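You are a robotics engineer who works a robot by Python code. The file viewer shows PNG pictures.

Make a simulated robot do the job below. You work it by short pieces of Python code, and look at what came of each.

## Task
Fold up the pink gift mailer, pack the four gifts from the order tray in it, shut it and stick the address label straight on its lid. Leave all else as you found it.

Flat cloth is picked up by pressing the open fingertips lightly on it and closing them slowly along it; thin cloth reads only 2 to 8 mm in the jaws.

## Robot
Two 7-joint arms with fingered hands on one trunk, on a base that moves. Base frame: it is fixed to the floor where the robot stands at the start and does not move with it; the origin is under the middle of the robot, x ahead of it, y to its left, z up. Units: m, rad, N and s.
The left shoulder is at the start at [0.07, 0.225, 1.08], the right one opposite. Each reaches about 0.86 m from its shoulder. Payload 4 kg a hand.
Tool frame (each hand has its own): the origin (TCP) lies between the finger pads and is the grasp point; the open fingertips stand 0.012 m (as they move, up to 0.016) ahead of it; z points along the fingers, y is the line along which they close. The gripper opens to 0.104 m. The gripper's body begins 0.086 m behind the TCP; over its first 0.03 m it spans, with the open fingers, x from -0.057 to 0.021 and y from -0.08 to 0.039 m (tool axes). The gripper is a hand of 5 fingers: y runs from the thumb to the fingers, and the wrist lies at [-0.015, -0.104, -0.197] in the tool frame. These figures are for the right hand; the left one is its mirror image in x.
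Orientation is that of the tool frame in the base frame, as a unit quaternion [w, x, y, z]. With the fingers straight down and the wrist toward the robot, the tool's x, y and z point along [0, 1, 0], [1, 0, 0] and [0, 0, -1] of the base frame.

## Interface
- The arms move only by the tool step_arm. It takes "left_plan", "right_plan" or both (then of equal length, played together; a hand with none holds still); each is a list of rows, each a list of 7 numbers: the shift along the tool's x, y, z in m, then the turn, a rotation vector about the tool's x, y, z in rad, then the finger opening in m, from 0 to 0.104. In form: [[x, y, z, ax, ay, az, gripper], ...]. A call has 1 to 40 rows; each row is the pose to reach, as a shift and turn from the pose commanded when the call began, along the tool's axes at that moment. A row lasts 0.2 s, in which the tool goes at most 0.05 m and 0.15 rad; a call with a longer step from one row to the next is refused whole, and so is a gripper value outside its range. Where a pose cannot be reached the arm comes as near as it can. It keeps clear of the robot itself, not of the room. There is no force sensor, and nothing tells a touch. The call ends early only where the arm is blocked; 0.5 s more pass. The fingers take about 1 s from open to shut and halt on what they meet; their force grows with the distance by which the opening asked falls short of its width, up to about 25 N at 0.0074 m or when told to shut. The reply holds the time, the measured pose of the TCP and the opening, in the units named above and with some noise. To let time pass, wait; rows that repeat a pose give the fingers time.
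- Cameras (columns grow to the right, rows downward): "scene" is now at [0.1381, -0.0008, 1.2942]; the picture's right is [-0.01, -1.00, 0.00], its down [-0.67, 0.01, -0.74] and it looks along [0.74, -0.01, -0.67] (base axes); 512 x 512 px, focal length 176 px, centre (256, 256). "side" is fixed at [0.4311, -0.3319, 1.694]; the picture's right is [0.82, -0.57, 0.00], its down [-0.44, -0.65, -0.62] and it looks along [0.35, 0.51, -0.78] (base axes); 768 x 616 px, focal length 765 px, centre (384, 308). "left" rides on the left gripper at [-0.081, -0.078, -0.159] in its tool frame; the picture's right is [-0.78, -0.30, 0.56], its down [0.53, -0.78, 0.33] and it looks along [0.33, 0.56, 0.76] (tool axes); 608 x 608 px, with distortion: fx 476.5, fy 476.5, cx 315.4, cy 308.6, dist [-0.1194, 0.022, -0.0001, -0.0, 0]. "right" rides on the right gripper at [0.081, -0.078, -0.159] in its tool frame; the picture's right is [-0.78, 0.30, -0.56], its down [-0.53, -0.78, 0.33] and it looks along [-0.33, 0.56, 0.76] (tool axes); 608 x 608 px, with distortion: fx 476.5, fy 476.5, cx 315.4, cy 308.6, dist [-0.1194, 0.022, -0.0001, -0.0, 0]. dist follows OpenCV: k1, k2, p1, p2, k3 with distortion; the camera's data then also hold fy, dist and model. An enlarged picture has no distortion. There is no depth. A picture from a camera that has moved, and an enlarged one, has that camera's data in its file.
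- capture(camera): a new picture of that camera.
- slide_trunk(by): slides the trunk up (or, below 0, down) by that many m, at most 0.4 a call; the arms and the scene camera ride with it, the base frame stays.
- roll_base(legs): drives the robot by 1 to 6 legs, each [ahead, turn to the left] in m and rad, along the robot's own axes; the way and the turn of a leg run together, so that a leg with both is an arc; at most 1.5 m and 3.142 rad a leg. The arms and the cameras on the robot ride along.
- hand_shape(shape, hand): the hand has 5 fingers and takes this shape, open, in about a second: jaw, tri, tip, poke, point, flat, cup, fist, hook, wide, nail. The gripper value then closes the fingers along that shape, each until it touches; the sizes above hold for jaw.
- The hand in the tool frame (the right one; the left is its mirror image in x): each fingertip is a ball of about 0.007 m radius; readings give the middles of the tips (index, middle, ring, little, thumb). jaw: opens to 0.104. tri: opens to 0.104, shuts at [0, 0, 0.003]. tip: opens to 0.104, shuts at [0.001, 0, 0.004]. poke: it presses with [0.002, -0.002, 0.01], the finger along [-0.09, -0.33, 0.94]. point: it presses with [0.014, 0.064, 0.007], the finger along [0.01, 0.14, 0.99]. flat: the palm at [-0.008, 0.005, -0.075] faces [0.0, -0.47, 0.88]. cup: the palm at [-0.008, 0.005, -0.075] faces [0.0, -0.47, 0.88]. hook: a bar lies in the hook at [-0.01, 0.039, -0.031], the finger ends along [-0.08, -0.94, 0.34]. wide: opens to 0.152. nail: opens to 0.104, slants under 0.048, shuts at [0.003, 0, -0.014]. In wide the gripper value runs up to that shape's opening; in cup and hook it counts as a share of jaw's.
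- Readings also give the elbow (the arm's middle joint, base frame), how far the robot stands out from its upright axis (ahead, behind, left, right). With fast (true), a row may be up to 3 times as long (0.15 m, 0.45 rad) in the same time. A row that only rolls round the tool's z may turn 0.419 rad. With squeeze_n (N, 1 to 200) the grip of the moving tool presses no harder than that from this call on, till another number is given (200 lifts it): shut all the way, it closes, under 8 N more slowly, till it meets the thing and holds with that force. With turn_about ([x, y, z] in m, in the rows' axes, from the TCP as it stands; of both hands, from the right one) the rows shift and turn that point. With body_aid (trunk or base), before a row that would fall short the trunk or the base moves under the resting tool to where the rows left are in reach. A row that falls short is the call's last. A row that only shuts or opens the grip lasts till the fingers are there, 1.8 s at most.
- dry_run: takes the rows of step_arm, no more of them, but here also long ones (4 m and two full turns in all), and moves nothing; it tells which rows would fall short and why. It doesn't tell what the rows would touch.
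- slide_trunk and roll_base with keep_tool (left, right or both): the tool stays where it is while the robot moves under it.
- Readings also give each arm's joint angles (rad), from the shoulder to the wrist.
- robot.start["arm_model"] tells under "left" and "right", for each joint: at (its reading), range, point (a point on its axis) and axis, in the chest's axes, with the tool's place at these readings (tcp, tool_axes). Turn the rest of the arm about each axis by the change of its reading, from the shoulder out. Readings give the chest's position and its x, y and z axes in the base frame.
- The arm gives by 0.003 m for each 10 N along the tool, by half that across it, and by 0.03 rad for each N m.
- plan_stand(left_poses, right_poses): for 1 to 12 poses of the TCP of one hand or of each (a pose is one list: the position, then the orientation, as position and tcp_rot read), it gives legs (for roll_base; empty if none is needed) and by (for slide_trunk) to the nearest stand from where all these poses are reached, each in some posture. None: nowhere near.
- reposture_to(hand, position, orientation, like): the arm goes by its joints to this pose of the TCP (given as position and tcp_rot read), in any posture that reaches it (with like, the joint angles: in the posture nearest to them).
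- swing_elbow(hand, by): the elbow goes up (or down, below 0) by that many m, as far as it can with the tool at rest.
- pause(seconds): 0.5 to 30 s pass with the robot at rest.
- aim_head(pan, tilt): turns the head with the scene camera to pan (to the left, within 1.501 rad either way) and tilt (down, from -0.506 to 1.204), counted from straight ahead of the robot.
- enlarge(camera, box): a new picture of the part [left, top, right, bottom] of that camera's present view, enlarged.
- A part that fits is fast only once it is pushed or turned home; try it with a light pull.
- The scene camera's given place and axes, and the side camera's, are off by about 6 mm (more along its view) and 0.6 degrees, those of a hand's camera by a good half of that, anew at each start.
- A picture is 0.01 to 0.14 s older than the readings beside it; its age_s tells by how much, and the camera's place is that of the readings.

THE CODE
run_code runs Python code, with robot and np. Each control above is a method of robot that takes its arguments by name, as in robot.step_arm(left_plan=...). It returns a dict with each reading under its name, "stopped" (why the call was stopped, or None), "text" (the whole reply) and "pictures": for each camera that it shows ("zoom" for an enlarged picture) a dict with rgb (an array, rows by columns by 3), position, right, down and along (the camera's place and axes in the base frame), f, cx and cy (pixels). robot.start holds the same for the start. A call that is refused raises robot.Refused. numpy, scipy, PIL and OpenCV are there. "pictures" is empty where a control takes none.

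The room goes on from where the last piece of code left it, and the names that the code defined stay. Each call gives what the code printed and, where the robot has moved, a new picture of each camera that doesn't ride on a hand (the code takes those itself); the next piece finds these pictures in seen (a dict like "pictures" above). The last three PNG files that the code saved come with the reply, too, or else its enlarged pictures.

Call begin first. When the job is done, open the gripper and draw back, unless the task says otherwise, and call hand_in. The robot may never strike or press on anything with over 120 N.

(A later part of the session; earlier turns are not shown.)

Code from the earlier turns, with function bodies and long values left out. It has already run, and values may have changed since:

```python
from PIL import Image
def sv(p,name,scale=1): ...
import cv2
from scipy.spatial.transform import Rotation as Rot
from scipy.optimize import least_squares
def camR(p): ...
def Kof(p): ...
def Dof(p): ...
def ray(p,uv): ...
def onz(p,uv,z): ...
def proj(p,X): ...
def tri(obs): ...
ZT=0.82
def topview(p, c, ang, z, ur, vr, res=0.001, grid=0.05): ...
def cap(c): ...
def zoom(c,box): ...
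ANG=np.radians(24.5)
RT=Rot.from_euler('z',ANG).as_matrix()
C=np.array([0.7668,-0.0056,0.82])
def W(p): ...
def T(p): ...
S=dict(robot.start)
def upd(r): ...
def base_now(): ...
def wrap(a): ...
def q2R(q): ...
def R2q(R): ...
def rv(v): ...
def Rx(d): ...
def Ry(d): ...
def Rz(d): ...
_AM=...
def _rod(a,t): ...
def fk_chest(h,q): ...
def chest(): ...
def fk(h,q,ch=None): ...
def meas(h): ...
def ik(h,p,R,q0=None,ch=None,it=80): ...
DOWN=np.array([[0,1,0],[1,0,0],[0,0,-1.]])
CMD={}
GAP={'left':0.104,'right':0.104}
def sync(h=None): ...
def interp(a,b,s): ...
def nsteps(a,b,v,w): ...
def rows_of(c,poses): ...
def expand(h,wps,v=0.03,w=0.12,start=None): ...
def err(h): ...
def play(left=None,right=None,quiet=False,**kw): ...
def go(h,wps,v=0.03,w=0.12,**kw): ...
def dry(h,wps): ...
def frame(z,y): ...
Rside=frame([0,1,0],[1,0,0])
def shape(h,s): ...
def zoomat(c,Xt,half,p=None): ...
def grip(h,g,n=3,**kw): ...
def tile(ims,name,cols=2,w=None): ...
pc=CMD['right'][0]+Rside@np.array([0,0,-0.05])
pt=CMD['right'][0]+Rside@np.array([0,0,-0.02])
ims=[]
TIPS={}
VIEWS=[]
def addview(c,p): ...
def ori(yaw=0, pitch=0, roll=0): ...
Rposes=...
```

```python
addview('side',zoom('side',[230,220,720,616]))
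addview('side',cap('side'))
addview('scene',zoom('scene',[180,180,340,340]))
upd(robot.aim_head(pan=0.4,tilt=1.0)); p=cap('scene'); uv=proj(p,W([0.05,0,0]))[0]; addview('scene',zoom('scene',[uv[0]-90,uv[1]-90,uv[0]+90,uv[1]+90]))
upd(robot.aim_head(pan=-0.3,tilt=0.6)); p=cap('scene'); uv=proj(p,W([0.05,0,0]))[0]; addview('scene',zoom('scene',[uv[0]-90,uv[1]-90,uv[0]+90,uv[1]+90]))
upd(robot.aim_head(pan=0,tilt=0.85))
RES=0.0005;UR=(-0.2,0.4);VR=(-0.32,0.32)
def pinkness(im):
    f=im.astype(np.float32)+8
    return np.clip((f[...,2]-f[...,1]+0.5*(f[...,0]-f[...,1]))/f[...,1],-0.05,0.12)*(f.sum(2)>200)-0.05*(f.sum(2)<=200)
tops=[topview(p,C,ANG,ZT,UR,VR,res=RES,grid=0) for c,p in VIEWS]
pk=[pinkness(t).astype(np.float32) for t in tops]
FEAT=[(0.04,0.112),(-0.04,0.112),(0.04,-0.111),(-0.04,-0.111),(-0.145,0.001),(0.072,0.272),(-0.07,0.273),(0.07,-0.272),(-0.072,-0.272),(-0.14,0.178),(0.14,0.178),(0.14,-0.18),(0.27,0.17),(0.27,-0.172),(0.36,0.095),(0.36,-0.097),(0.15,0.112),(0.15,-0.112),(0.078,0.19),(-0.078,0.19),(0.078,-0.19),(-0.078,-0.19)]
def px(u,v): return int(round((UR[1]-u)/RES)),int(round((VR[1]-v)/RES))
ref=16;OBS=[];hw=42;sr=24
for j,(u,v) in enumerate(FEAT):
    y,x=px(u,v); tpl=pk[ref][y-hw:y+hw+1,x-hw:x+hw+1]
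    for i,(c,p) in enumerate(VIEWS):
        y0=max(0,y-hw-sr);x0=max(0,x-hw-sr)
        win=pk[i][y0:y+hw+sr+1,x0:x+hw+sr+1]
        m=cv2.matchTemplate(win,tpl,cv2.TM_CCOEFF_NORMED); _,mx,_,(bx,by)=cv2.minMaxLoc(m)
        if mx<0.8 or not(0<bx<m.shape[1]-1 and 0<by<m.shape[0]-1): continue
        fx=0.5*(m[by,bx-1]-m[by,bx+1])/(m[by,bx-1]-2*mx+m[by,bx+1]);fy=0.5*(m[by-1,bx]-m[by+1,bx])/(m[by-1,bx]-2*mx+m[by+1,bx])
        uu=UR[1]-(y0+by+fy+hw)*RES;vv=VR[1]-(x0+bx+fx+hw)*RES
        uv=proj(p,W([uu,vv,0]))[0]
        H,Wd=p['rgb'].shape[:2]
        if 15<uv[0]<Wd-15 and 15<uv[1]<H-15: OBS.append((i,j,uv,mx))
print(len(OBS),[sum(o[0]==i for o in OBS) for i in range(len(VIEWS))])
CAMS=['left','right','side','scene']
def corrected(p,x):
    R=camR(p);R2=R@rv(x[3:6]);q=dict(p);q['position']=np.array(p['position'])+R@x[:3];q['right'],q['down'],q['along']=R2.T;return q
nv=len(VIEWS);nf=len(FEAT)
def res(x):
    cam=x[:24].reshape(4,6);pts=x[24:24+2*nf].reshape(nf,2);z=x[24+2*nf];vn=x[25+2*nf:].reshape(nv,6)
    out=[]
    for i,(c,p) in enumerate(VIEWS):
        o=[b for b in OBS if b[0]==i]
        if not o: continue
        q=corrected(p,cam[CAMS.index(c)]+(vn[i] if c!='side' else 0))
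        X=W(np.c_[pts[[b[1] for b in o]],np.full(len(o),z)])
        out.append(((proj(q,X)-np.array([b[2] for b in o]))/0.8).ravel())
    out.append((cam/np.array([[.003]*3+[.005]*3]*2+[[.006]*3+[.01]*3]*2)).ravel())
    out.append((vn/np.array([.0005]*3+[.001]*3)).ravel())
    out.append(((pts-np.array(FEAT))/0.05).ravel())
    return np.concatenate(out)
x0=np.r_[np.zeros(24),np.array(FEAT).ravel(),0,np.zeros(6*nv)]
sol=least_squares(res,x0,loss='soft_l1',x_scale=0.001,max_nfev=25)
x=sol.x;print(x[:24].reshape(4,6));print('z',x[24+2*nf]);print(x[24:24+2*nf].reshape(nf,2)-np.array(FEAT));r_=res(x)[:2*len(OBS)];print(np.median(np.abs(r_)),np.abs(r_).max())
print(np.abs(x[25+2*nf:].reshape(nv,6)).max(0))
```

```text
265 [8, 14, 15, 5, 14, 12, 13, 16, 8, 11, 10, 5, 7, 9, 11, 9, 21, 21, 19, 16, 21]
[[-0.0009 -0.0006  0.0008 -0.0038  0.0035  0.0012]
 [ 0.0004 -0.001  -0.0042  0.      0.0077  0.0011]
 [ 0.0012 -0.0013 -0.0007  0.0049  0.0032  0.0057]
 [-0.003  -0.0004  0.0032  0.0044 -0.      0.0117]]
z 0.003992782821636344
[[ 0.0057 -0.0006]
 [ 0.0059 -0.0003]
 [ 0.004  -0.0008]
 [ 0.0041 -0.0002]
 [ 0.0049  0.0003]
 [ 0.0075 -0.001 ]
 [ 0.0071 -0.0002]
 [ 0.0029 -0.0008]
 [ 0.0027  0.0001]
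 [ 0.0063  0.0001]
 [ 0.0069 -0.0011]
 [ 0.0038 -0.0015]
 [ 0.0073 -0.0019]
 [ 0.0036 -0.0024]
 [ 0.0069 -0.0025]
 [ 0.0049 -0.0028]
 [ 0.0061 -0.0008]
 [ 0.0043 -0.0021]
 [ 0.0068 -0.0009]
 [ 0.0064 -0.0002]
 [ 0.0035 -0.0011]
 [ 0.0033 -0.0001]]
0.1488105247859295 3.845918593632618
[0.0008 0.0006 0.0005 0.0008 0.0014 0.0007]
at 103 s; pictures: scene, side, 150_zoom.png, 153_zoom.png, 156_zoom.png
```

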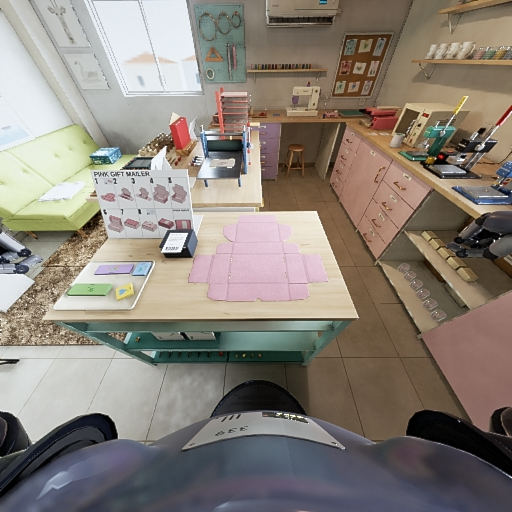

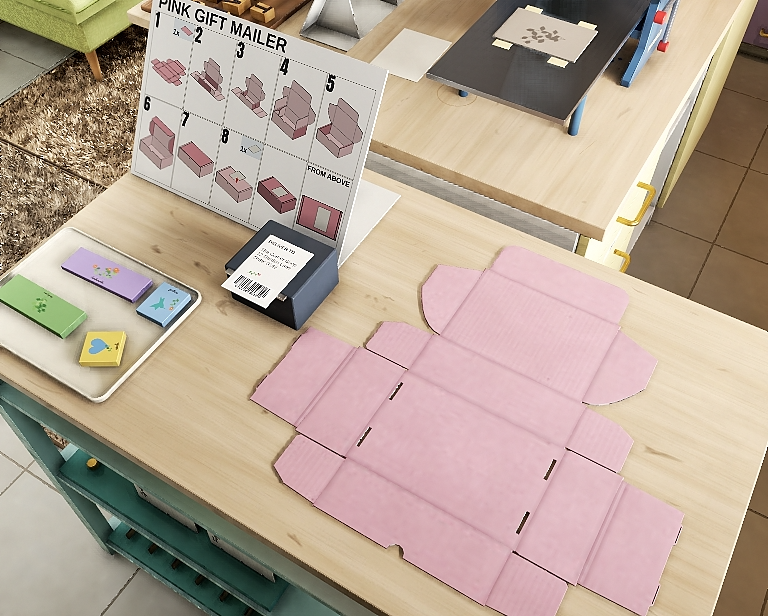

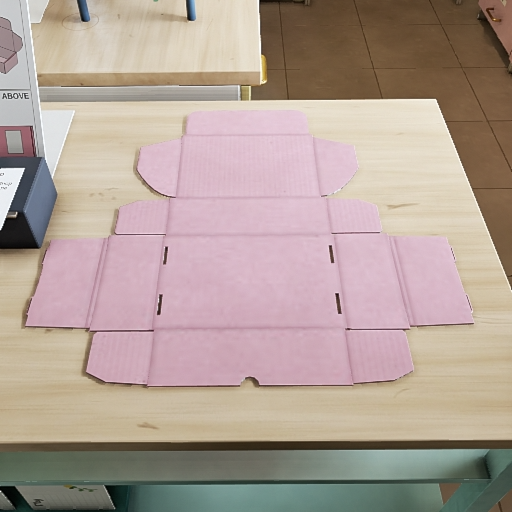

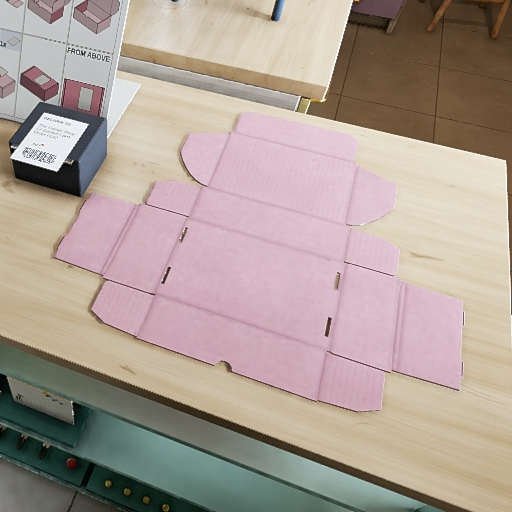

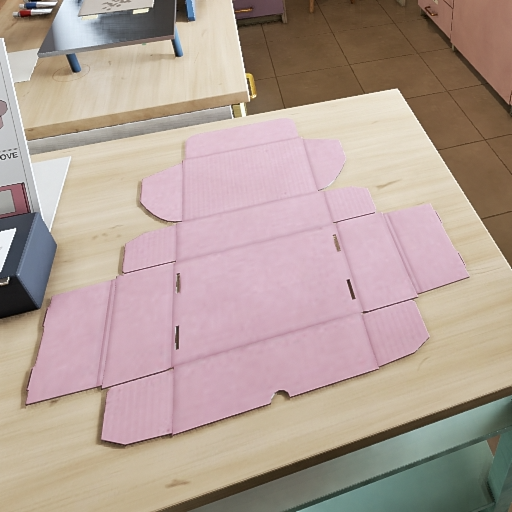

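```python
CAL={c:x[:24].reshape(4,6)[i].copy() for i,c in enumerate(CAMS)}
def cap(c): return corrected(robot.capture(camera=c)['pictures'][c],CAL[c])
def zoom(c,box): return corrected(robot.enlarge(camera=c,box=[int(round(b)) for b in box])['pictures']['zoom'],CAL[c])
def tv(p,w,ur,vr,res=0.0006,grid=0.05): return topview(p,C,ANG,C[2]+w,ur,vr,res=res,grid=grid)
def at(p,uv,w): return T(onz(p,uv,C[2]+w))
def triT(obs):
    X,e=tri(obs); return T(X),e
pz0=zoom('scene',[180,190,340,330])
Image.fromarray(tv(pz0,0.004,(-0.23,0.42),(-0.36,0.33),res=0.0005)).save('a.png')
START_SIDE=cap('side'); START_TRAY=zoom('side',[0,200,240,410]); sv(START_TRAY,'b.png')
pb=zoom('side',[285,185,355,245]); sv(pb,'c.png')
```

```text
at 103 s; pictures: a.png, b.png, c.png
```

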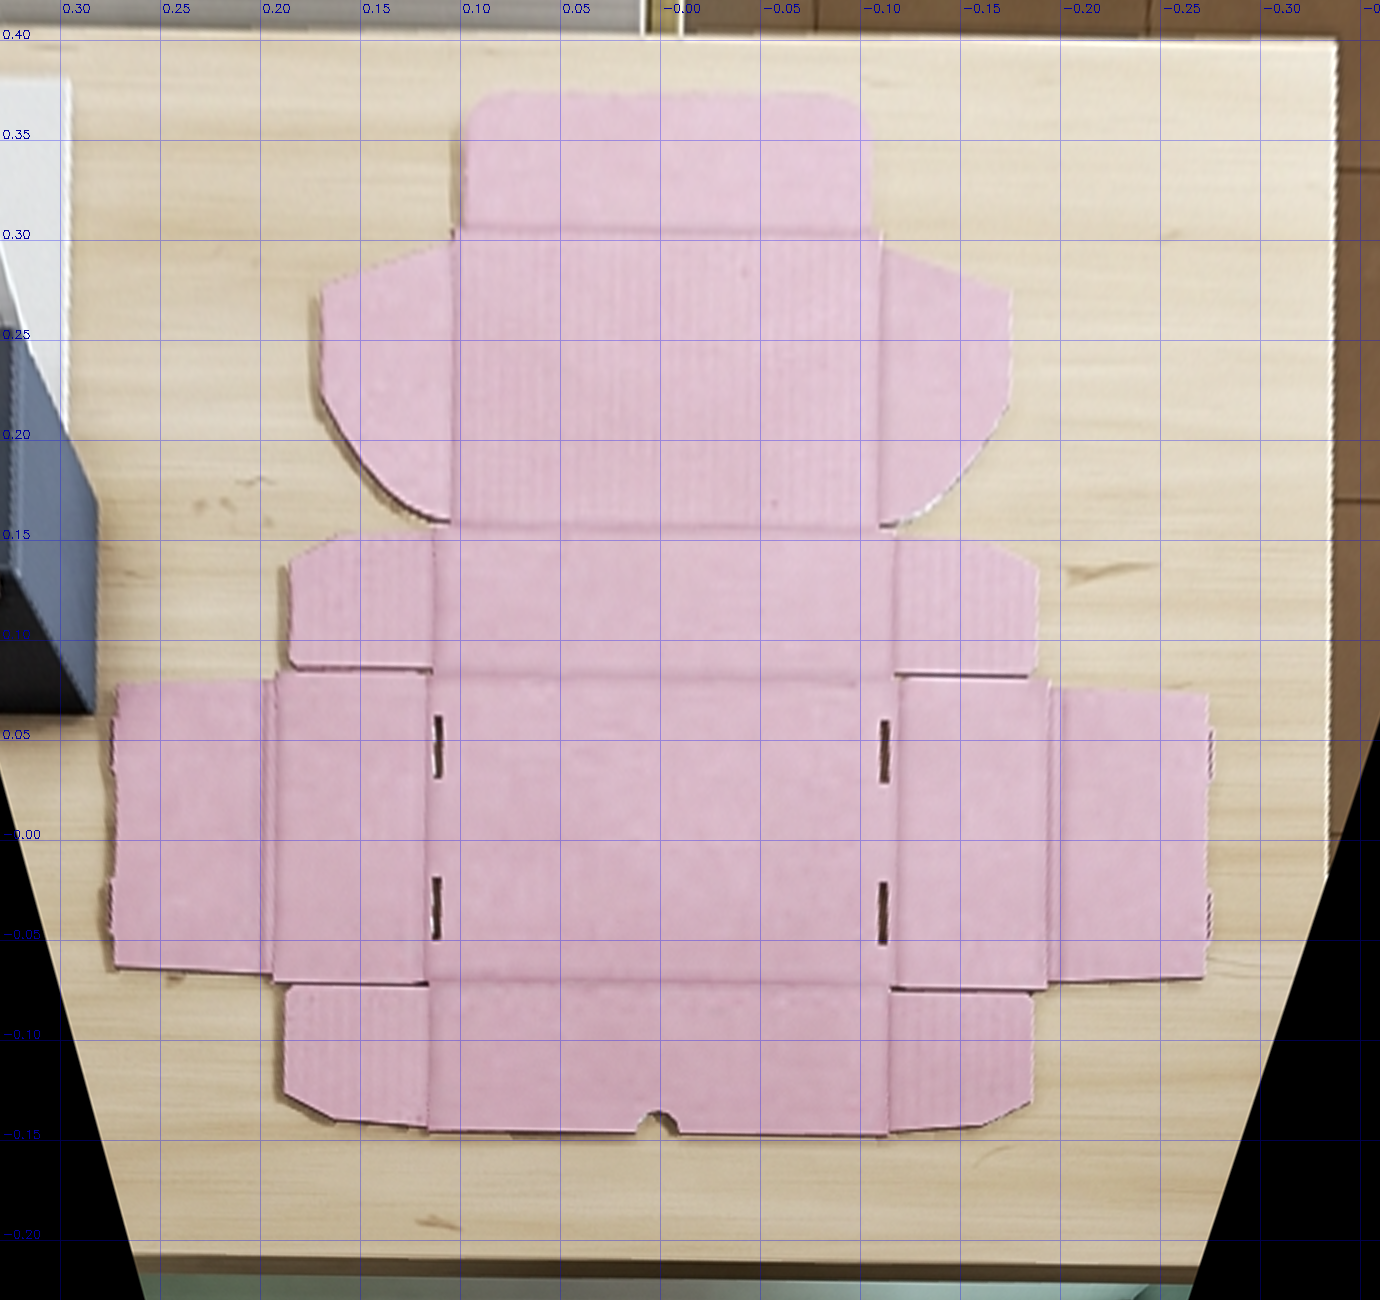

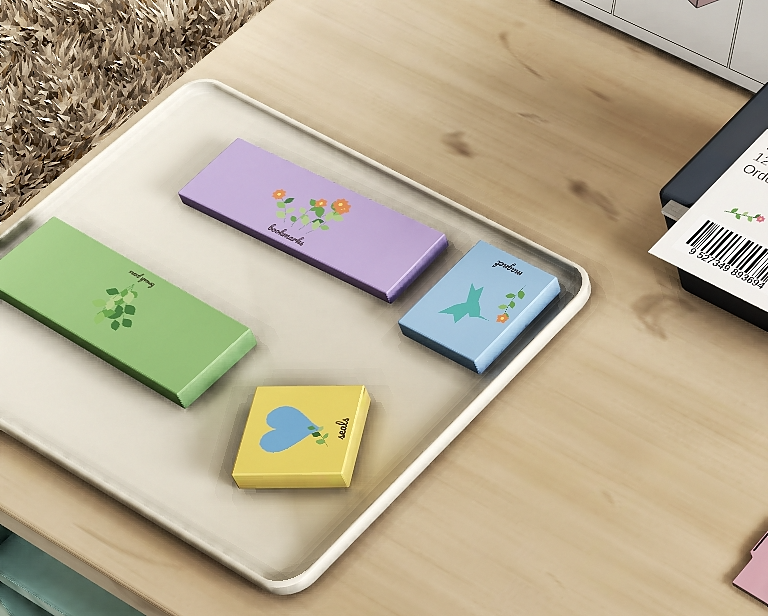

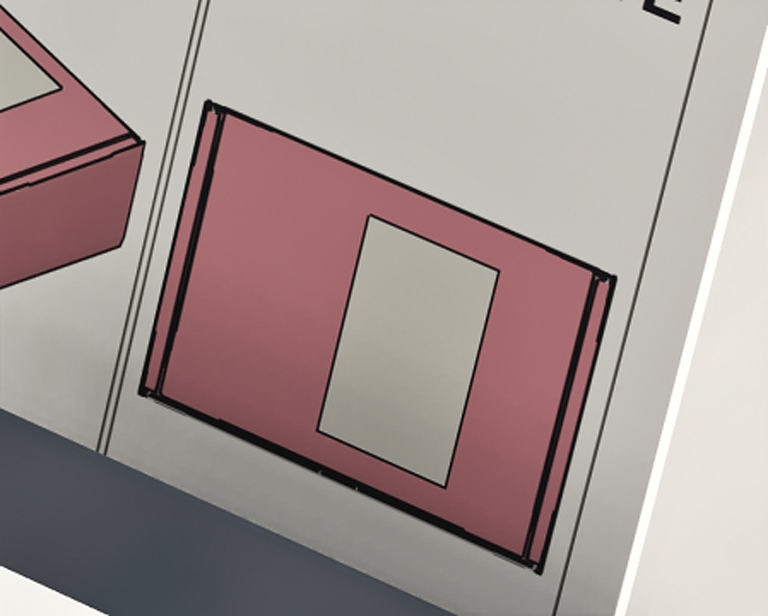

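```python
def tips(h):
    p,R=meas(h); return p+np.array(S[h+'_fingertips'])@R.T
def hold(n=2,hs=('right',)): return play(**{h:[(CMD[h][0],CMD[h][1],GAP[h])]*n for h in hs},quiet=True)
def settle(h,**kw):
    tgt=CMD[h]; hold(2,(h,)); sync(h); play(**{h:[(tgt[0],tgt[1],GAP[h])]*2},**kw)
def tcp_for(pt,R,off): return np.array(pt,float)-R@np.array(off,float)
shape('right','nail'); grip('right',0.04); print(S['right_fingertips'])
Rn=ori(0,8)
th=np.array(S['right_fingertips'][4])
go('right',[(tcp_for([-0.165,-0.06,0.1],Rn,th),Rn)],v=0.04)
go('right',[(tcp_for([-0.165,-0.06,0.02],Rn,th),Rn)],v=0.02); settle('right')
print(tips('right'))
for w in np.arange(0.014,0.003,-0.0015):
    go('right',[(tcp_for([-0.165,-0.06,w],Rn,th),Rn)],quiet=True)
    e=err('right'); print(round(w,4),tips('right')[4],tips('right')[0],e[0],e[1],S['right_fingertips'][4])
    if tips('right')[4][2]-w>0.003: break
sv(zoomat('scene',[-0.16,-0.06,0.02],40),'a.png')
```

```text
[[0.0011, 0.0275, -0.0144], [-0.0093, -0.004, -0.0473], [-0.0245, -0.0069, -0.0562], [-0.0365, -0.0081, -0.0626], [0.0009, -0.0273, -0.0144]]
right at [-0.1741 -0.2898  0.2195] err [-0.0382 -0.2289  0.13  ] [ 0.0091 -0.029   0.2217] gap 0.0405
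right at [-0.1726 -0.2866  0.1404] err [-0.0366 -0.2257  0.1309] [ 0.009  -0.0288  0.2226] gap 0.0405
Traceback (most recent call last):
  File "code16", line 12, in <module>
    go('right',[(tcp_for([-0.165,-0.06,0.02],Rn,th),Rn)],v=0.02); settle('right')
                                                                  ~~~~~~^^^^^^^^^
  File "code16", line 6, in settle
    tgt=CMD[h]; hold(2,(h,)); sync(h); play(**{h:[(tgt[0],tgt[1],GAP[h])]*2},**kw)
                                       ~~~~^^^^^^^^^^^^^^^^^^^^^^^^^^^^^^^^^^^^^^^
  File "code10", line 81, in play
    r=upd(robot.step_arm(**{k+'_plan':rows_of(CMD[k],pl[k][i:j]) for k in pl},**kw))
          ~~~~~~~~~~~~~~^^^^^^^^^^^^^^^^^^^^^^^^^^^^^^^^^^^^^^^^^^^^^^^^^^^^^^^^^^^
Refused: row 1 steps farther than a row can; nothing moved
at 110 s; pictures: scene, side
```

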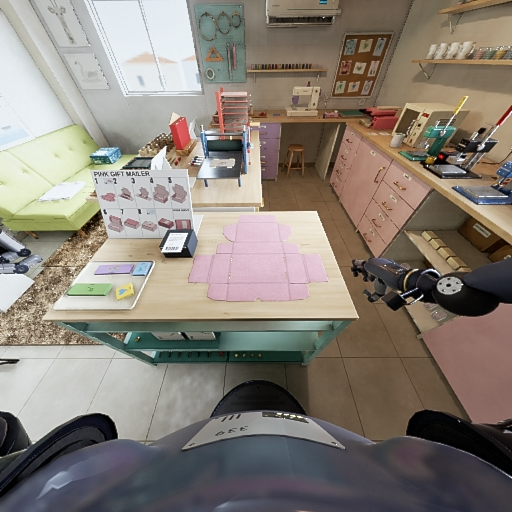

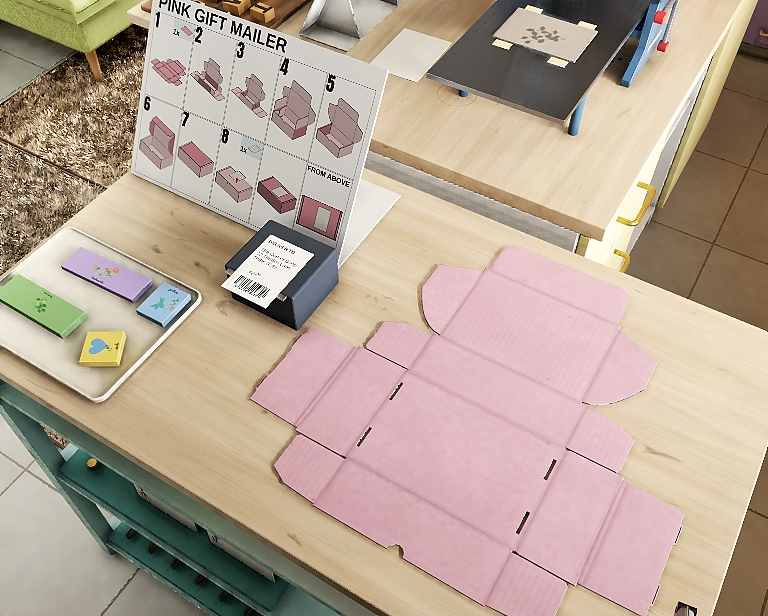

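```python
sync()
print(S['right_joint angles'],T(S['right_elbow']))
print(dry('right',[(tcp_for([-0.165,-0.06,0.1],Rn,th),Rn)]))
print(S['text'])
LOG=[]
def play(left=None,right=None,quiet=False,tol=0.015,**kw):
    pl={k:list(v) for k,v in(('left',left),('right',right)) if v}
    n=max(len(v) for v in pl.values())
    for k in pl: pl[k]+= [pl[k][-1]]*(n-len(pl[k]))
    i=0
    while i<n:
        j=min(n,i+40)
        for k in pl:
            for m in range(i,j):
                if np.linalg.norm(Rot.from_matrix(CMD[k][1].T@pl[k][m][1]).as_rotvec())>2.6: j=min(j,m);break
        r=upd(robot.step_arm(**{k+'_plan':rows_of(CMD[k],pl[k][i:j]) for k in pl},**kw)); LOG.append(r['text'])
        for k in pl: CMD[k]=(pl[k][j-1][0],pl[k][j-1][1]); GAP[k]=pl[k][j-1][2]
        extra=[l for l in r['text'].split('\n') if l.split(':')[0] not in KEYS]
        if extra: print('NOTE:',extra)
        bad=any(np.linalg.norm(err(k)[0])>tol or np.linalg.norm(err(k)[1])>0.1 for k in pl)
        if r.get('stopped') or bad or any('short' in l for l in extra):
            for k in pl: print(k,'at',meas(k)[0],'err',*err(k),S[k+'_joint angles']); sync(k)
            raise RuntimeError('stopped or short')
        i=j
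    if not quiet:
        for k in pl: print(k,'at',meas(k)[0],'err',*err(k),'gap',S[k+'_finger_gap'])
    return r
KEYS=set(k for k in robot.start.keys())
```

```text
[-0.419, 2.431, -0.302, 2.485, 2.784, 0.562, -0.621] [-0.3902 -0.4374  0.5945]
right hand would fall short: row 1, 2, 3 (row 1: joint 2, 4, 5 at its end (1 is at the shoulder); short by 0.047 m and 0.052 rad; another posture of the arm reaches the last pose; with body_aid the robot looks for a place from which the rows are in reach)
right fingertips at the last pose, as now bent (base frame): [[0.69, -0.109, 0.93], [0.662, -0.133, 0.958], [0.665, -0.149, 0.966], [0.668, -0.16, 0.972], [0.64, -0.132, 0.923]]
clock: 110.0
left_position: [0.3672, 0.2731, 1.1476]
left_tcp_rot: [0.058, 0.678, 0.73, 0.064]
left_finger_gap: 0.0
left_shape: fist
left_fingertips: [[-0.0046, -0.0047, -0.0585], [0.0098, -0.0072, -0.0585], [0.0251, -0.0091, -0.0623], [0.0371, -0.0096, -0.067], [-0.0198, 0.0182, -0.019]]
left_joint angles: [1.011, 2.323, -0.855, 2.253, 2.337, -0.773, -0.422]
left_elbow: [-0.0527, 0.1532, 1.3232]
right_position: [0.7285, -0.338, 0.9606]
right_tcp_rot: [0.035, 0.443, 0.893, 0.077]
right_finger_gap: 0.0405
right_shape: nail
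right_fingertips: [[0.0011, 0.0275, -0.0144], [-0.0093, -0.004, -0.0473], [-0.0245, -0.0069, -0.0562], [-0.0365, -0.0081, -0.0626], [0.0005, -0.0289, -0.0151]]
right_joint angles: [-0.419, 2.431, -0.302, 2.485, 2.784, 0.562, -0.621]
right_elbow: [0.5931, -0.5654, 1.4145]
right joints allow a turn about the tool's z of: [0.0, -4.014]
trunk travel left (down, up): [-0.693, 0.247]
robot x, y, heading: [0.2386, -0.2364, 0.419]
stands out: [0.465, 0.27, 0.552, 0.523]
chest position: [0.2368, -0.24, 1.1969]
chest axes: [[0.9114, 0.4114, 0.0001], [-0.4114, 0.9114, -0.0001], [-0.0001, 0.0001, 1.0]]
head pan, tilt: [0.0, 0.848]
at 110 s; pictures: scene, side
```

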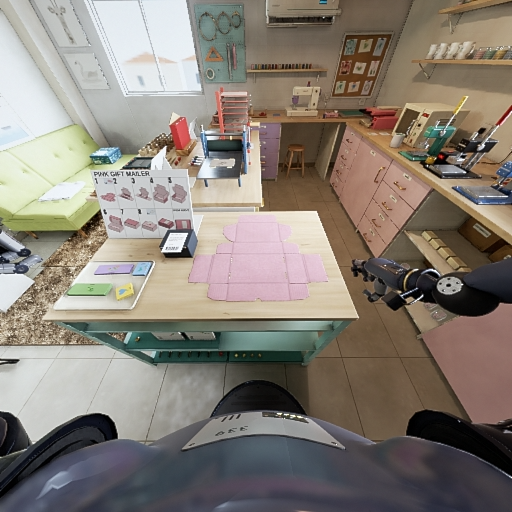

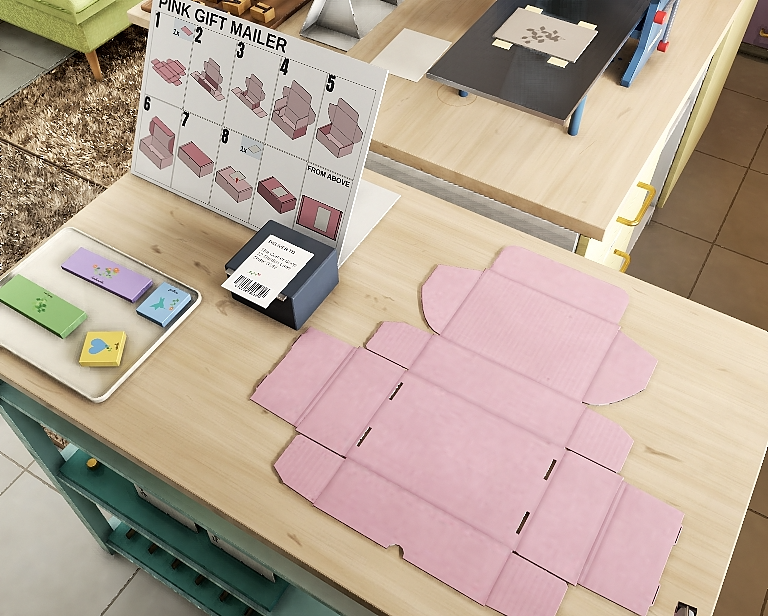

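```python
def margin(h,q):
    r=_AM[h]['rng']; return np.minimum(q-r[:,0],r[:,1]-q)
SEEDS=[[0.6,0.5,-0.3,1.5,0.7,-1.0,0.5],[0.3,0.9,-0.6,1.6,1.2,-0.8,0.3],[0.9,0.4,0,1.3,0,-1.2,0],[0.5,1.2,-0.9,1.6,1.5,-1.0,0],[0.2,1.5,-0.5,1.8,2,-0.5,0],[0.8,0.8,-0.8,1.2,0.5,-1.2,1.2],[0.8,0.8,0.2,1.2,-0.5,-1.2,-1.0],[0.8,0.6,-0.6,1.2,-1.5,0.8,2.0]]
def best_ik(h,p,R,ch=None,verbose=False):
    best=None
    for s in SEEDS:
        q,e=ik(h,np.array(p,float),R,s,ch)
        if e>2e-3: continue
        m=margin(h,q); el=fk(h,q,ch)[2][3]
        cost=np.sum(1/(m+0.05))+2*max(0,q[1]-1.2)+(5 if q[5]>0 else 0)+1.0*abs(q[2]+0.4)+20*max(0,0.18-el[2])
        if verbose: print(q,round(cost,1),el)
        if best is None or cost<best[0]: best=(cost,q)
    return best
def repost(h,p,R,like=None):
    if like is None: like=best_ik(h,p,R)[1]
    r=upd(robot.reposture_to(hand=h,position=[float(a) for a in W(p)],orientation=R2q(RT@R),like=[float(a) for a in like]))
    sync(h); print(h,meas(h)[0],S[h+'_joint angles'],'elbow',T(S[h+'_elbow'])); return r
upd(robot.slide_trunk(by=0.09)); sync()
print(chest()[0])
best_ik('right',[-0.1,-0.2,0.22],ori(20,10),verbose=True)
repost('right',[-0.1,-0.25,0.25],ori(15,15))
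repost('left',[-0.12,0.25,0.25],ori(-15,15))
```

```text
[-0.5778  0.0066  0.4688]
[ 0.3203  0.8336 -0.3474  2.3042  0.6833 -1.3219  0.4532] 8.0 [-0.4205 -0.4587  0.2593]
[ 0.4782  1.0224 -0.5846  2.3042  0.7098 -1.1787  0.633 ] 7.8 [-0.4116 -0.4949  0.3153]
[ 0.2131  0.2353  0.0363  2.3041  0.4739 -1.6807 -0.0814] 10.7 [-0.4219 -0.2966  0.1595]
[ 0.6596  1.1255 -0.8144  2.3043  0.7123 -1.0861  0.7516] 8.0 [-0.404  -0.5106  0.3544]
[ 0.533   1.0614 -0.6573  2.3046  0.7116 -1.146   0.6749] 7.8 [-0.4091 -0.5012  0.329 ]
[ 0.6884  1.1367 -0.8492  2.3043  0.7118 -1.0746  0.7666] 8.0 [-0.4029 -0.5122  0.3594]
[ 0.3366 -0.3644  0.3752  2.3041  0.0899 -1.8675 -0.7161] 23.3 [-0.3883 -0.1083  0.1814]
[ 0.2193  0.1351  0.0877  2.3045 -2.7198  1.7268  2.9636] 32.2 [-0.4186 -0.2651  0.1542]
right [-0.0993 -0.2488  0.2478] [0.34, 1.211, -0.412, 2.351, 0.726, -1.042, 0.724] elbow [-0.4495 -0.525   0.3562]
left [-0.1194  0.2484  0.2493] [0.295, 1.251, -0.405, 2.429, 0.684, -1.051, 0.806] elbow [-0.4509  0.5445  0.3676]
at 118 s; pictures: scene, side
```

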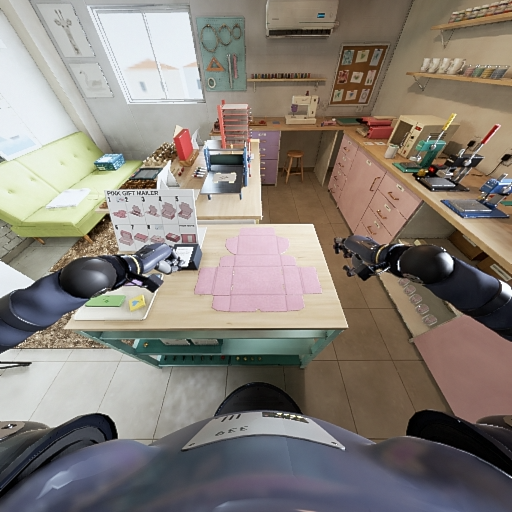

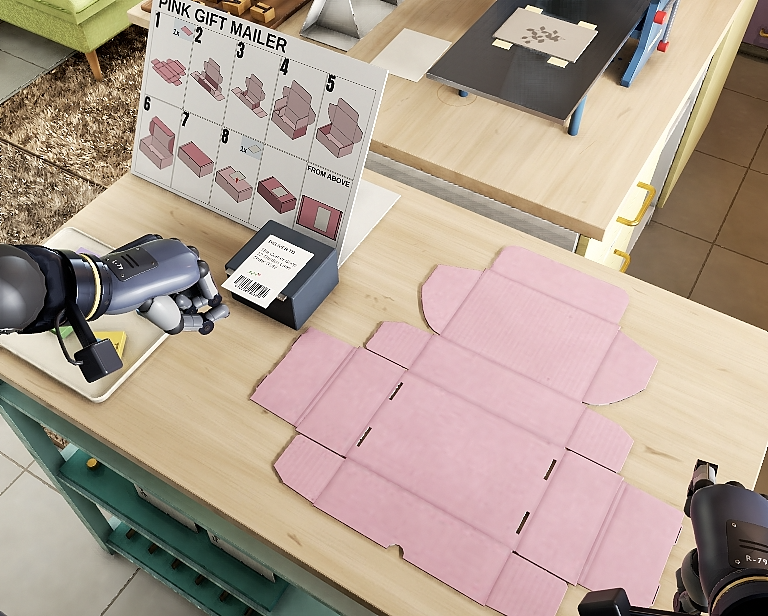

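```python
KEYS|={'right joints allow a turn about the tool\'s z of','left joints allow a turn about the tool\'s z of'}
def settle(h,**kw):
    tgt=CMD[h]; hold(2,(h,)); sync(h); play(**{h:expand(h,[(tgt[0],tgt[1])])*2},**kw)
th=np.array([0.001,-0.028,-0.0147])
print(dry('right',[(tcp_for([-0.165,-0.06,0.1],Rn,th),Rn),(tcp_for([-0.165,-0.06,0.01],Rn,th),Rn)])[:200])
go('right',[(tcp_for([-0.165,-0.06,0.1],Rn,th),Rn)],v=0.04)
go('right',[(tcp_for([-0.165,-0.06,0.02],Rn,th),Rn)],v=0.02); settle('right')
print(tips('right'))
for w in np.arange(0.014,0.003,-0.0015):
    go('right',[(tcp_for([-0.165,-0.06,w],Rn,th),Rn)],quiet=True)
    e=err('right'); print(round(w,4),tips('right')[4],tips('right')[0],e[0],e[1],S['right_fingertips'][4])
    if tips('right')[4][2]-w>0.003: break
sv(zoomat('scene',[-0.16,-0.06,0.02],40),'a.png')
```

```text
every row is in reach
right fingertips at the last pose, as now bent (base frame): [[0.689, -0.108, 0.84], [0.661, -0.132, 0.868], [0.664, -0.148, 0.877], [0.667, -0.159, 0.882], [0.639, -0.131, 0.833
right at [-0.1379 -0.0603  0.0926] err [-0.0027  0.0007  0.0033] [ 0.0077 -0.0026  0.0072] gap 0.0405
right at [-0.139  -0.0615  0.0131] err [-0.0038 -0.0005  0.0038] [0.0028 0.0014 0.0069] gap 0.0405
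right at [-0.1342 -0.0608  0.0098] err [0.001  0.0002 0.0005] [ 0.0035  0.0013 -0.0031] gap 0.0405
[[-0.109  -0.0599  0.0279]
 [-0.1447 -0.0703  0.0561]
 [-0.1489 -0.0855  0.0644]
 [-0.151  -0.0975  0.0706]
 [-0.1649 -0.0603  0.0208]]
0.014 [-0.1638 -0.0617  0.0152] [-0.1078 -0.0613  0.0223] [ 0.0021 -0.0012  0.0009] [ 0.0035  0.0013 -0.0031] [0.0005, -0.0289, -0.0151]
0.0125 [-0.1638 -0.061   0.012 ] [-0.1079 -0.0606  0.0191] [ 0.0021 -0.0005 -0.0008] [ 0.0035  0.0013 -0.0031] [0.0005, -0.0289, -0.0151]
0.011 [-0.1639 -0.0612  0.0113] [-0.1079 -0.0608  0.0184] [ 0.002  -0.0007 -0.    ] [ 0.0035  0.0013 -0.0031] [0.0005, -0.0289, -0.0151]
0.0095 [-0.1643 -0.0626  0.0088] [-0.1084 -0.0622  0.0159] [ 0.0016 -0.0022 -0.001 ] [ 0.0035  0.0013 -0.0031] [0.0005, -0.0289, -0.0151]
0.008 [-0.1662 -0.0613  0.0081] [-0.1102 -0.0609  0.0152] [-0.0002 -0.0009 -0.0002] [ 0.0035  0.0013 -0.0031] [0.0005, -0.0289, -0.0151]
0.0065 [-0.1645 -0.0608  0.0075] [-0.1105 -0.0608  0.0147] [-0.0005 -0.0008  0.0008] [ 0.0035  0.0013 -0.0031] [0.0009, -0.027, -0.0148]
0.005 [-0.1638 -0.0612  0.0084] [-0.1091 -0.0614  0.0142] [ 0.0009 -0.0014  0.0018] [ 0.0035  0.0013 -0.0031] [0.0011, -0.0275, -0.0162]
at 126 s; pictures: scene, side, a.png
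```

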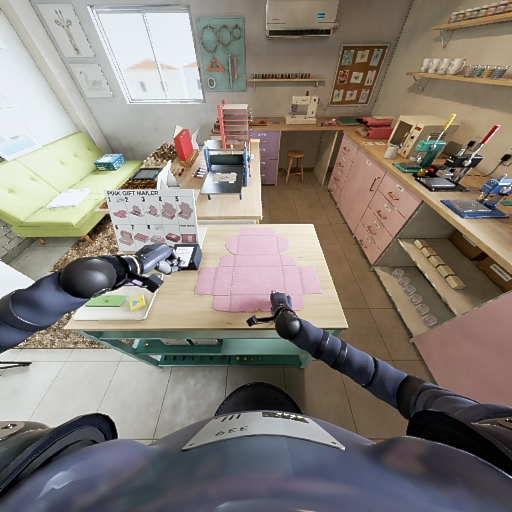

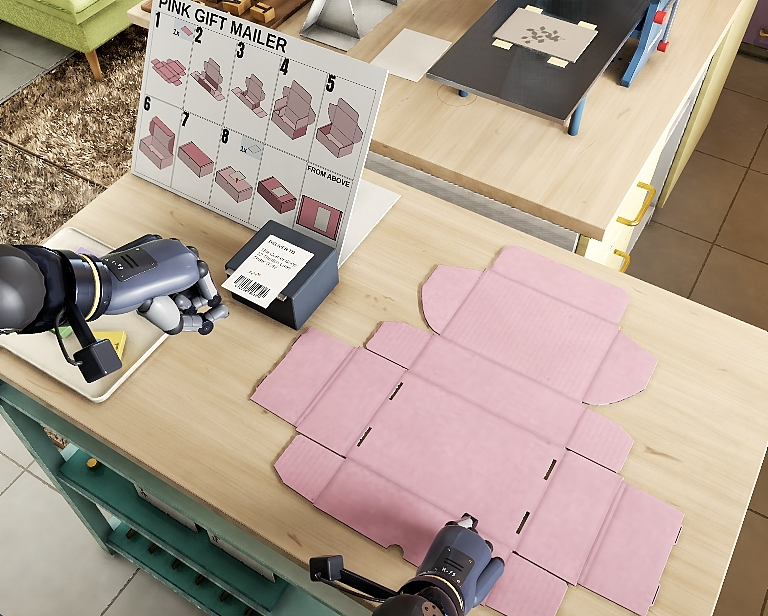

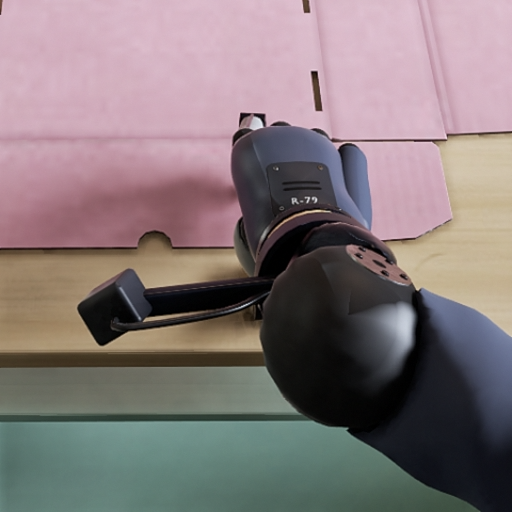

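```python
go('right',[(tcp_for([-0.165,-0.06,0.012],Rn,th),Rn)])
shape('left','jaw'); grip('left',0.07); print(S['left_fingertips'])
RL=ori(-80,0)
print(dry('left',[([0.0,0.06,0.12],RL),([0.0,0.06,0.012],RL)])[:200])
go('left',[([0.0,0.06,0.12],RL)],v=0.04); go('left',[([0.0,0.06,0.03],RL)],v=0.02); settle('left')
for w in np.arange(0.018,0.008,-0.0015):
    go('left',[([0.0,0.06,w],RL)],quiet=True)
    e=err('left'); print(round(w,4),tips('left')[:,2],e[0],e[1])
    if e[0][2]>0.002 and w<0.013: break
print(S['left_fingertips'])
sv(cap('right'),'a.png'); sv(cap('left'),'b.png')
```

```text
right at [-0.1358 -0.0619  0.    ] err [-0.0006 -0.0009 -0.0013] [ 0.0018  0.0002 -0.0032] gap 0.041
[[-0.0066, 0.0416, 0.003], [0.0111, 0.0419, 0.0041], [0.027, 0.0427, -0.0001], [0.0425, 0.0437, -0.0134], [0.0, -0.0423, 0.0027]]
every row is in reach
left fingertips at the last pose, as now bent (base frame): [[0.76, 0.012, 0.829], [0.774, 0.022, 0.829], [0.787, 0.03, 0.833], [0.8, 0.038, 0.846], [0.717, 0.085, 0.83]]
left at [-0.0016  0.0589  0.1194] err [-0.0016 -0.0011 -0.0006] [ 0.0017 -0.0022 -0.0054] gap 0.0696
left at [0.0002 0.0595 0.031 ] err [ 0.0002 -0.0005  0.001 ] [ 0.0017 -0.0022 -0.0029] gap 0.0696
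left at [0.0003 0.0612 0.0296] err [ 0.0003  0.0012 -0.0004] [ 0.0017 -0.0022 -0.0029] gap 0.0696
0.018 [0.0155 0.0144 0.0186 0.0319 0.0165] [-0.0007  0.0009  0.0006] [ 0.002  -0.0003 -0.0029]
0.0165 [0.0142 0.0132 0.0174 0.0307 0.0152] [-0.0009  0.0011  0.0008] [ 0.0017 -0.0022 -0.0029]
0.015 [0.0125 0.0115 0.0157 0.029  0.0135] [-0.001   0.0009  0.0006] [ 0.0017 -0.0022 -0.0029]
0.0135 [0.0115 0.0117 0.0147 0.028  0.0125] [-0.0013  0.0007  0.0011] [ 0.0017 -0.0022 -0.0029]
0.012 [0.0118 0.0104 0.0151 0.0285 0.0123] [-0.0014  0.0003  0.0027] [-0.0027 -0.0057 -0.001 ]
[[-0.0066, 0.0416, 0.003], [0.0108, 0.0404, 0.0045], [0.027, 0.0427, -0.0001], [0.0425, 0.0437, -0.0134], [0.0003, -0.0427, 0.0022]]
at 137 s; pictures: scene, side, a.png, b.png
```

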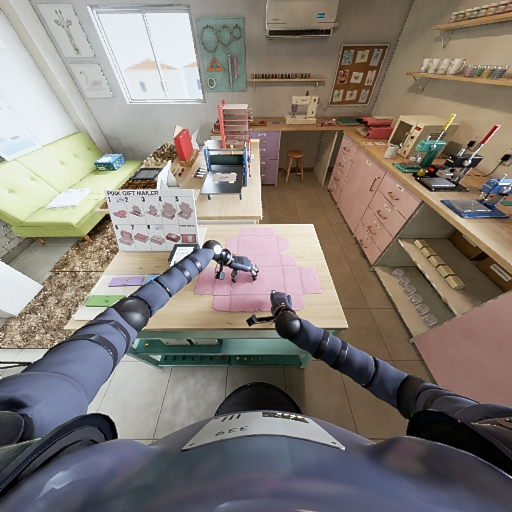

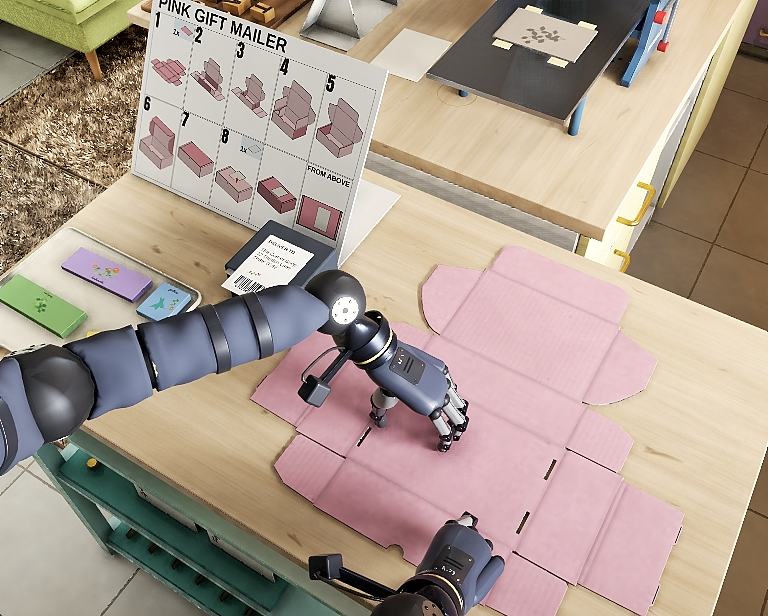

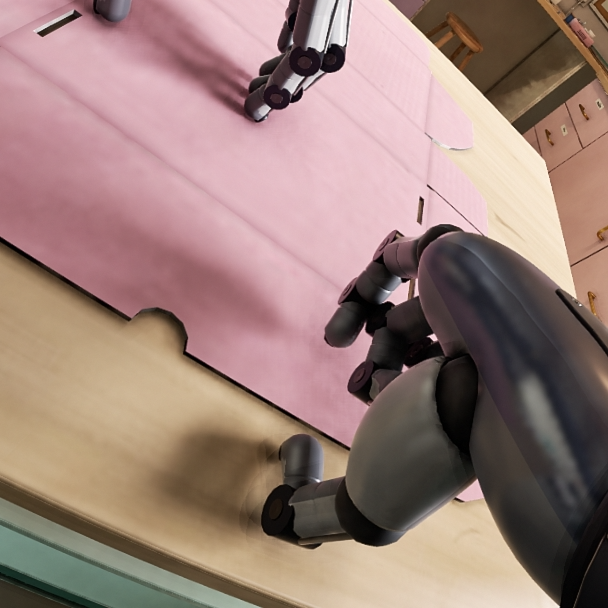

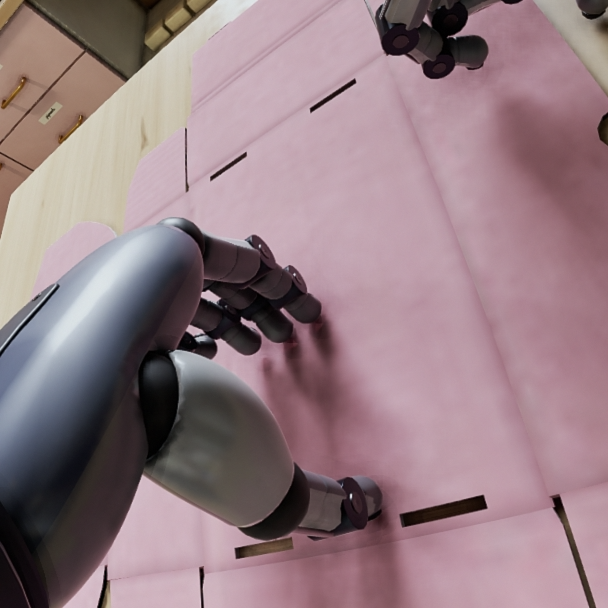

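```python
ims=[]
def thumb_to(u,w,v=-0.06,R=None,sp=0.003):
    R=Rn if R is None else R
    go('right',[(tcp_for([u,v,w],R,th),R)],v=sp,quiet=True); print((u,w),'thumb',tips('right')[4],'err',err('right')[0],S['right_fingertips'][4])
thumb_to(-0.160,0.0072)
for u in(-0.153,-0.150,-0.147):
    thumb_to(u,0.0072); ims.append(zoom('right',[220,350,380,510]))
ims.append(zoom('left',[480,0,608,128]))
tile(ims,'a.png',cols=2,w=608)
```

```text
(-0.16, 0.0072) thumb [-0.1592 -0.0597  0.0067] err [ 0.0014 -0.0002 -0.0007] [0.0014, -0.0285, -0.015]
(-0.153, 0.0072) thumb [-0.1539 -0.0592  0.0075] err [-0.0006 -0.0006 -0.0002] [0.0023, -0.0283, -0.0153]
(-0.15, 0.0072) thumb [-0.1519 -0.0596  0.0077] err [-0.0016 -0.0009 -0.0002] [0.0023, -0.0283, -0.0153]
(-0.147, 0.0072) thumb [-0.1474 -0.06    0.0069] err [-0.0001 -0.0013 -0.001 ] [0.0023, -0.0283, -0.0153]
at 141 s; pictures: scene, side, a.png
```

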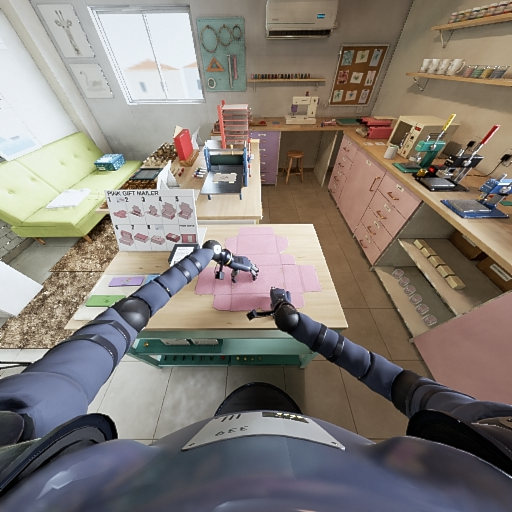

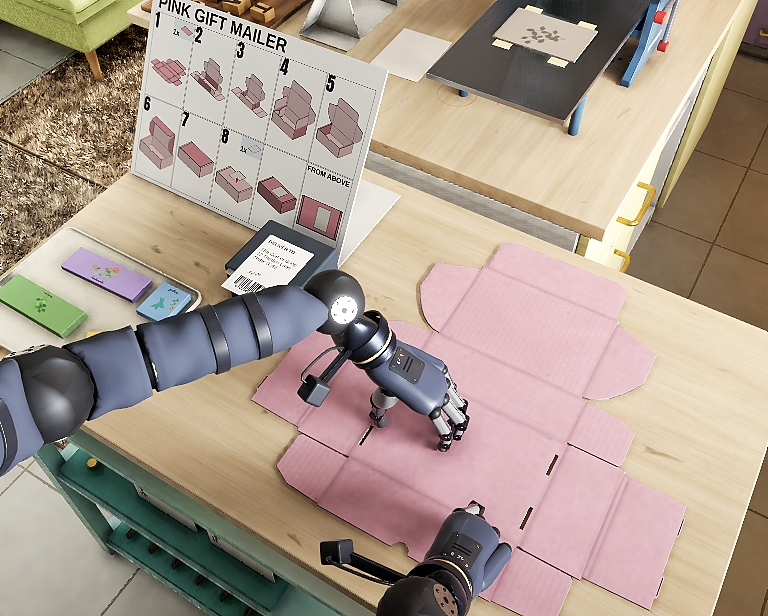

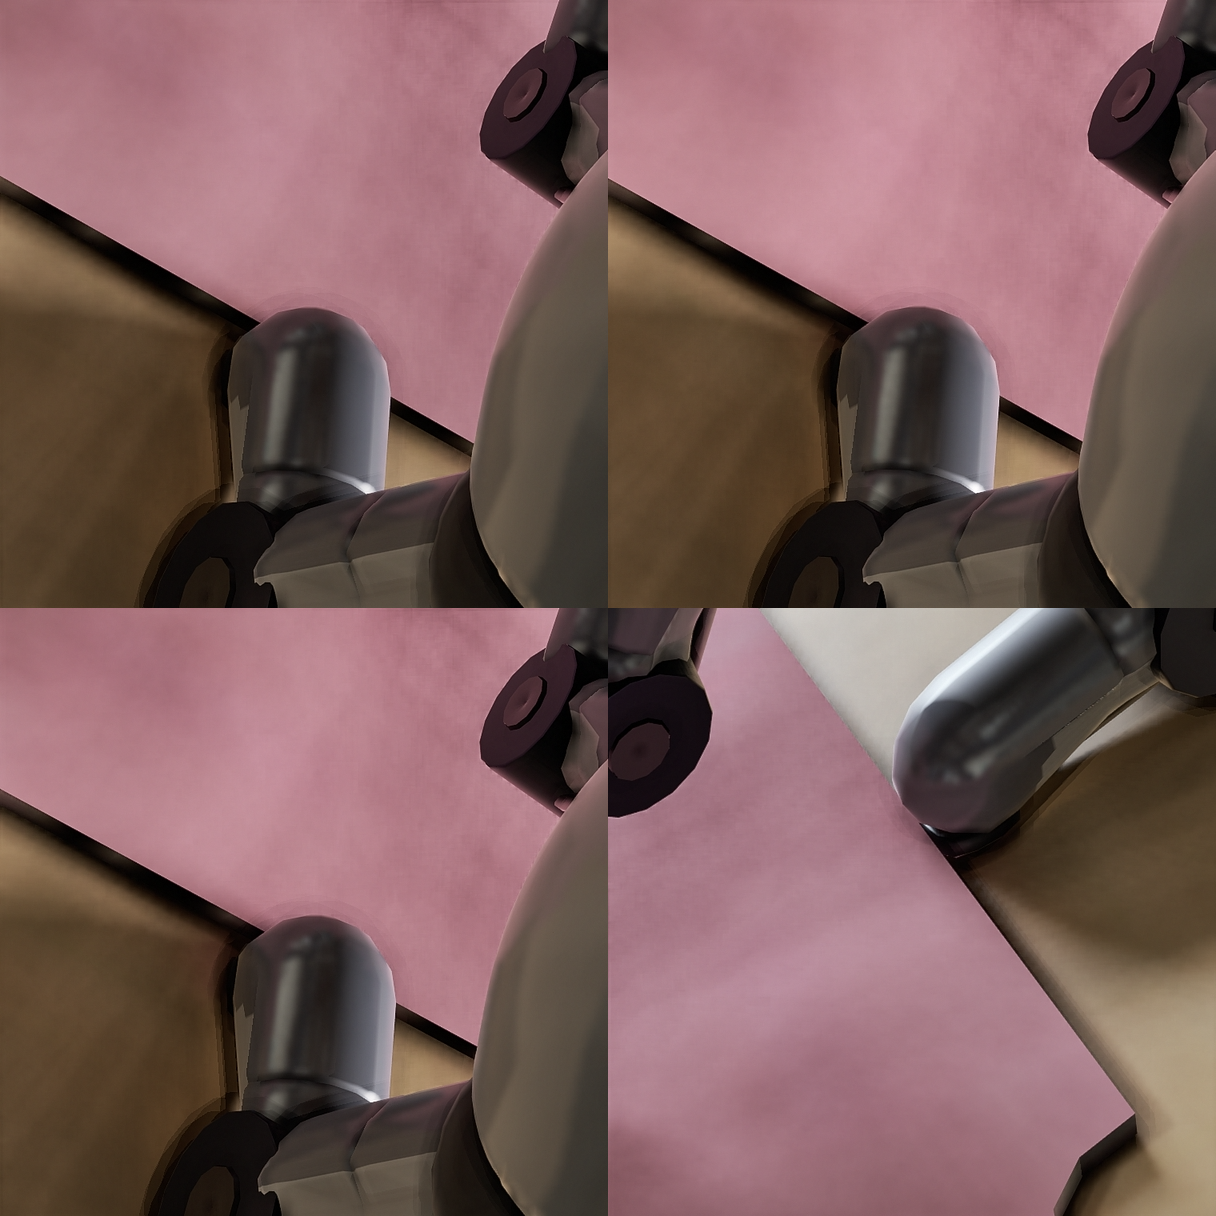

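```python
ims=[]
for u,w in((-0.1455,0.010),(-0.1435,0.015),(-0.1405,0.022)):
    thumb_to(u,w,sp=0.002); ims.append(zoom('right',[160,300,420,560]))
ims.append(zoom('left',[408,0,608,200]))
tile(ims,'a.png',cols=2,w=608)
```

```text
(-0.1455, 0.01) thumb [-0.1454 -0.0599  0.0093] err [ 0.001  -0.001  -0.0016] [0.0021, -0.0288, -0.0156]
(-0.1435, 0.015) thumb [-0.1413 -0.0604  0.0135] err [ 0.0017 -0.0008 -0.0017] [0.0013, -0.0275, -0.0148]
(-0.1405, 0.022) thumb [-0.1398 -0.06    0.0208] err [ 0.0002 -0.0003 -0.0014] [0.0013, -0.0275, -0.0148]
at 144 s; pictures: scene, side, a.png
```

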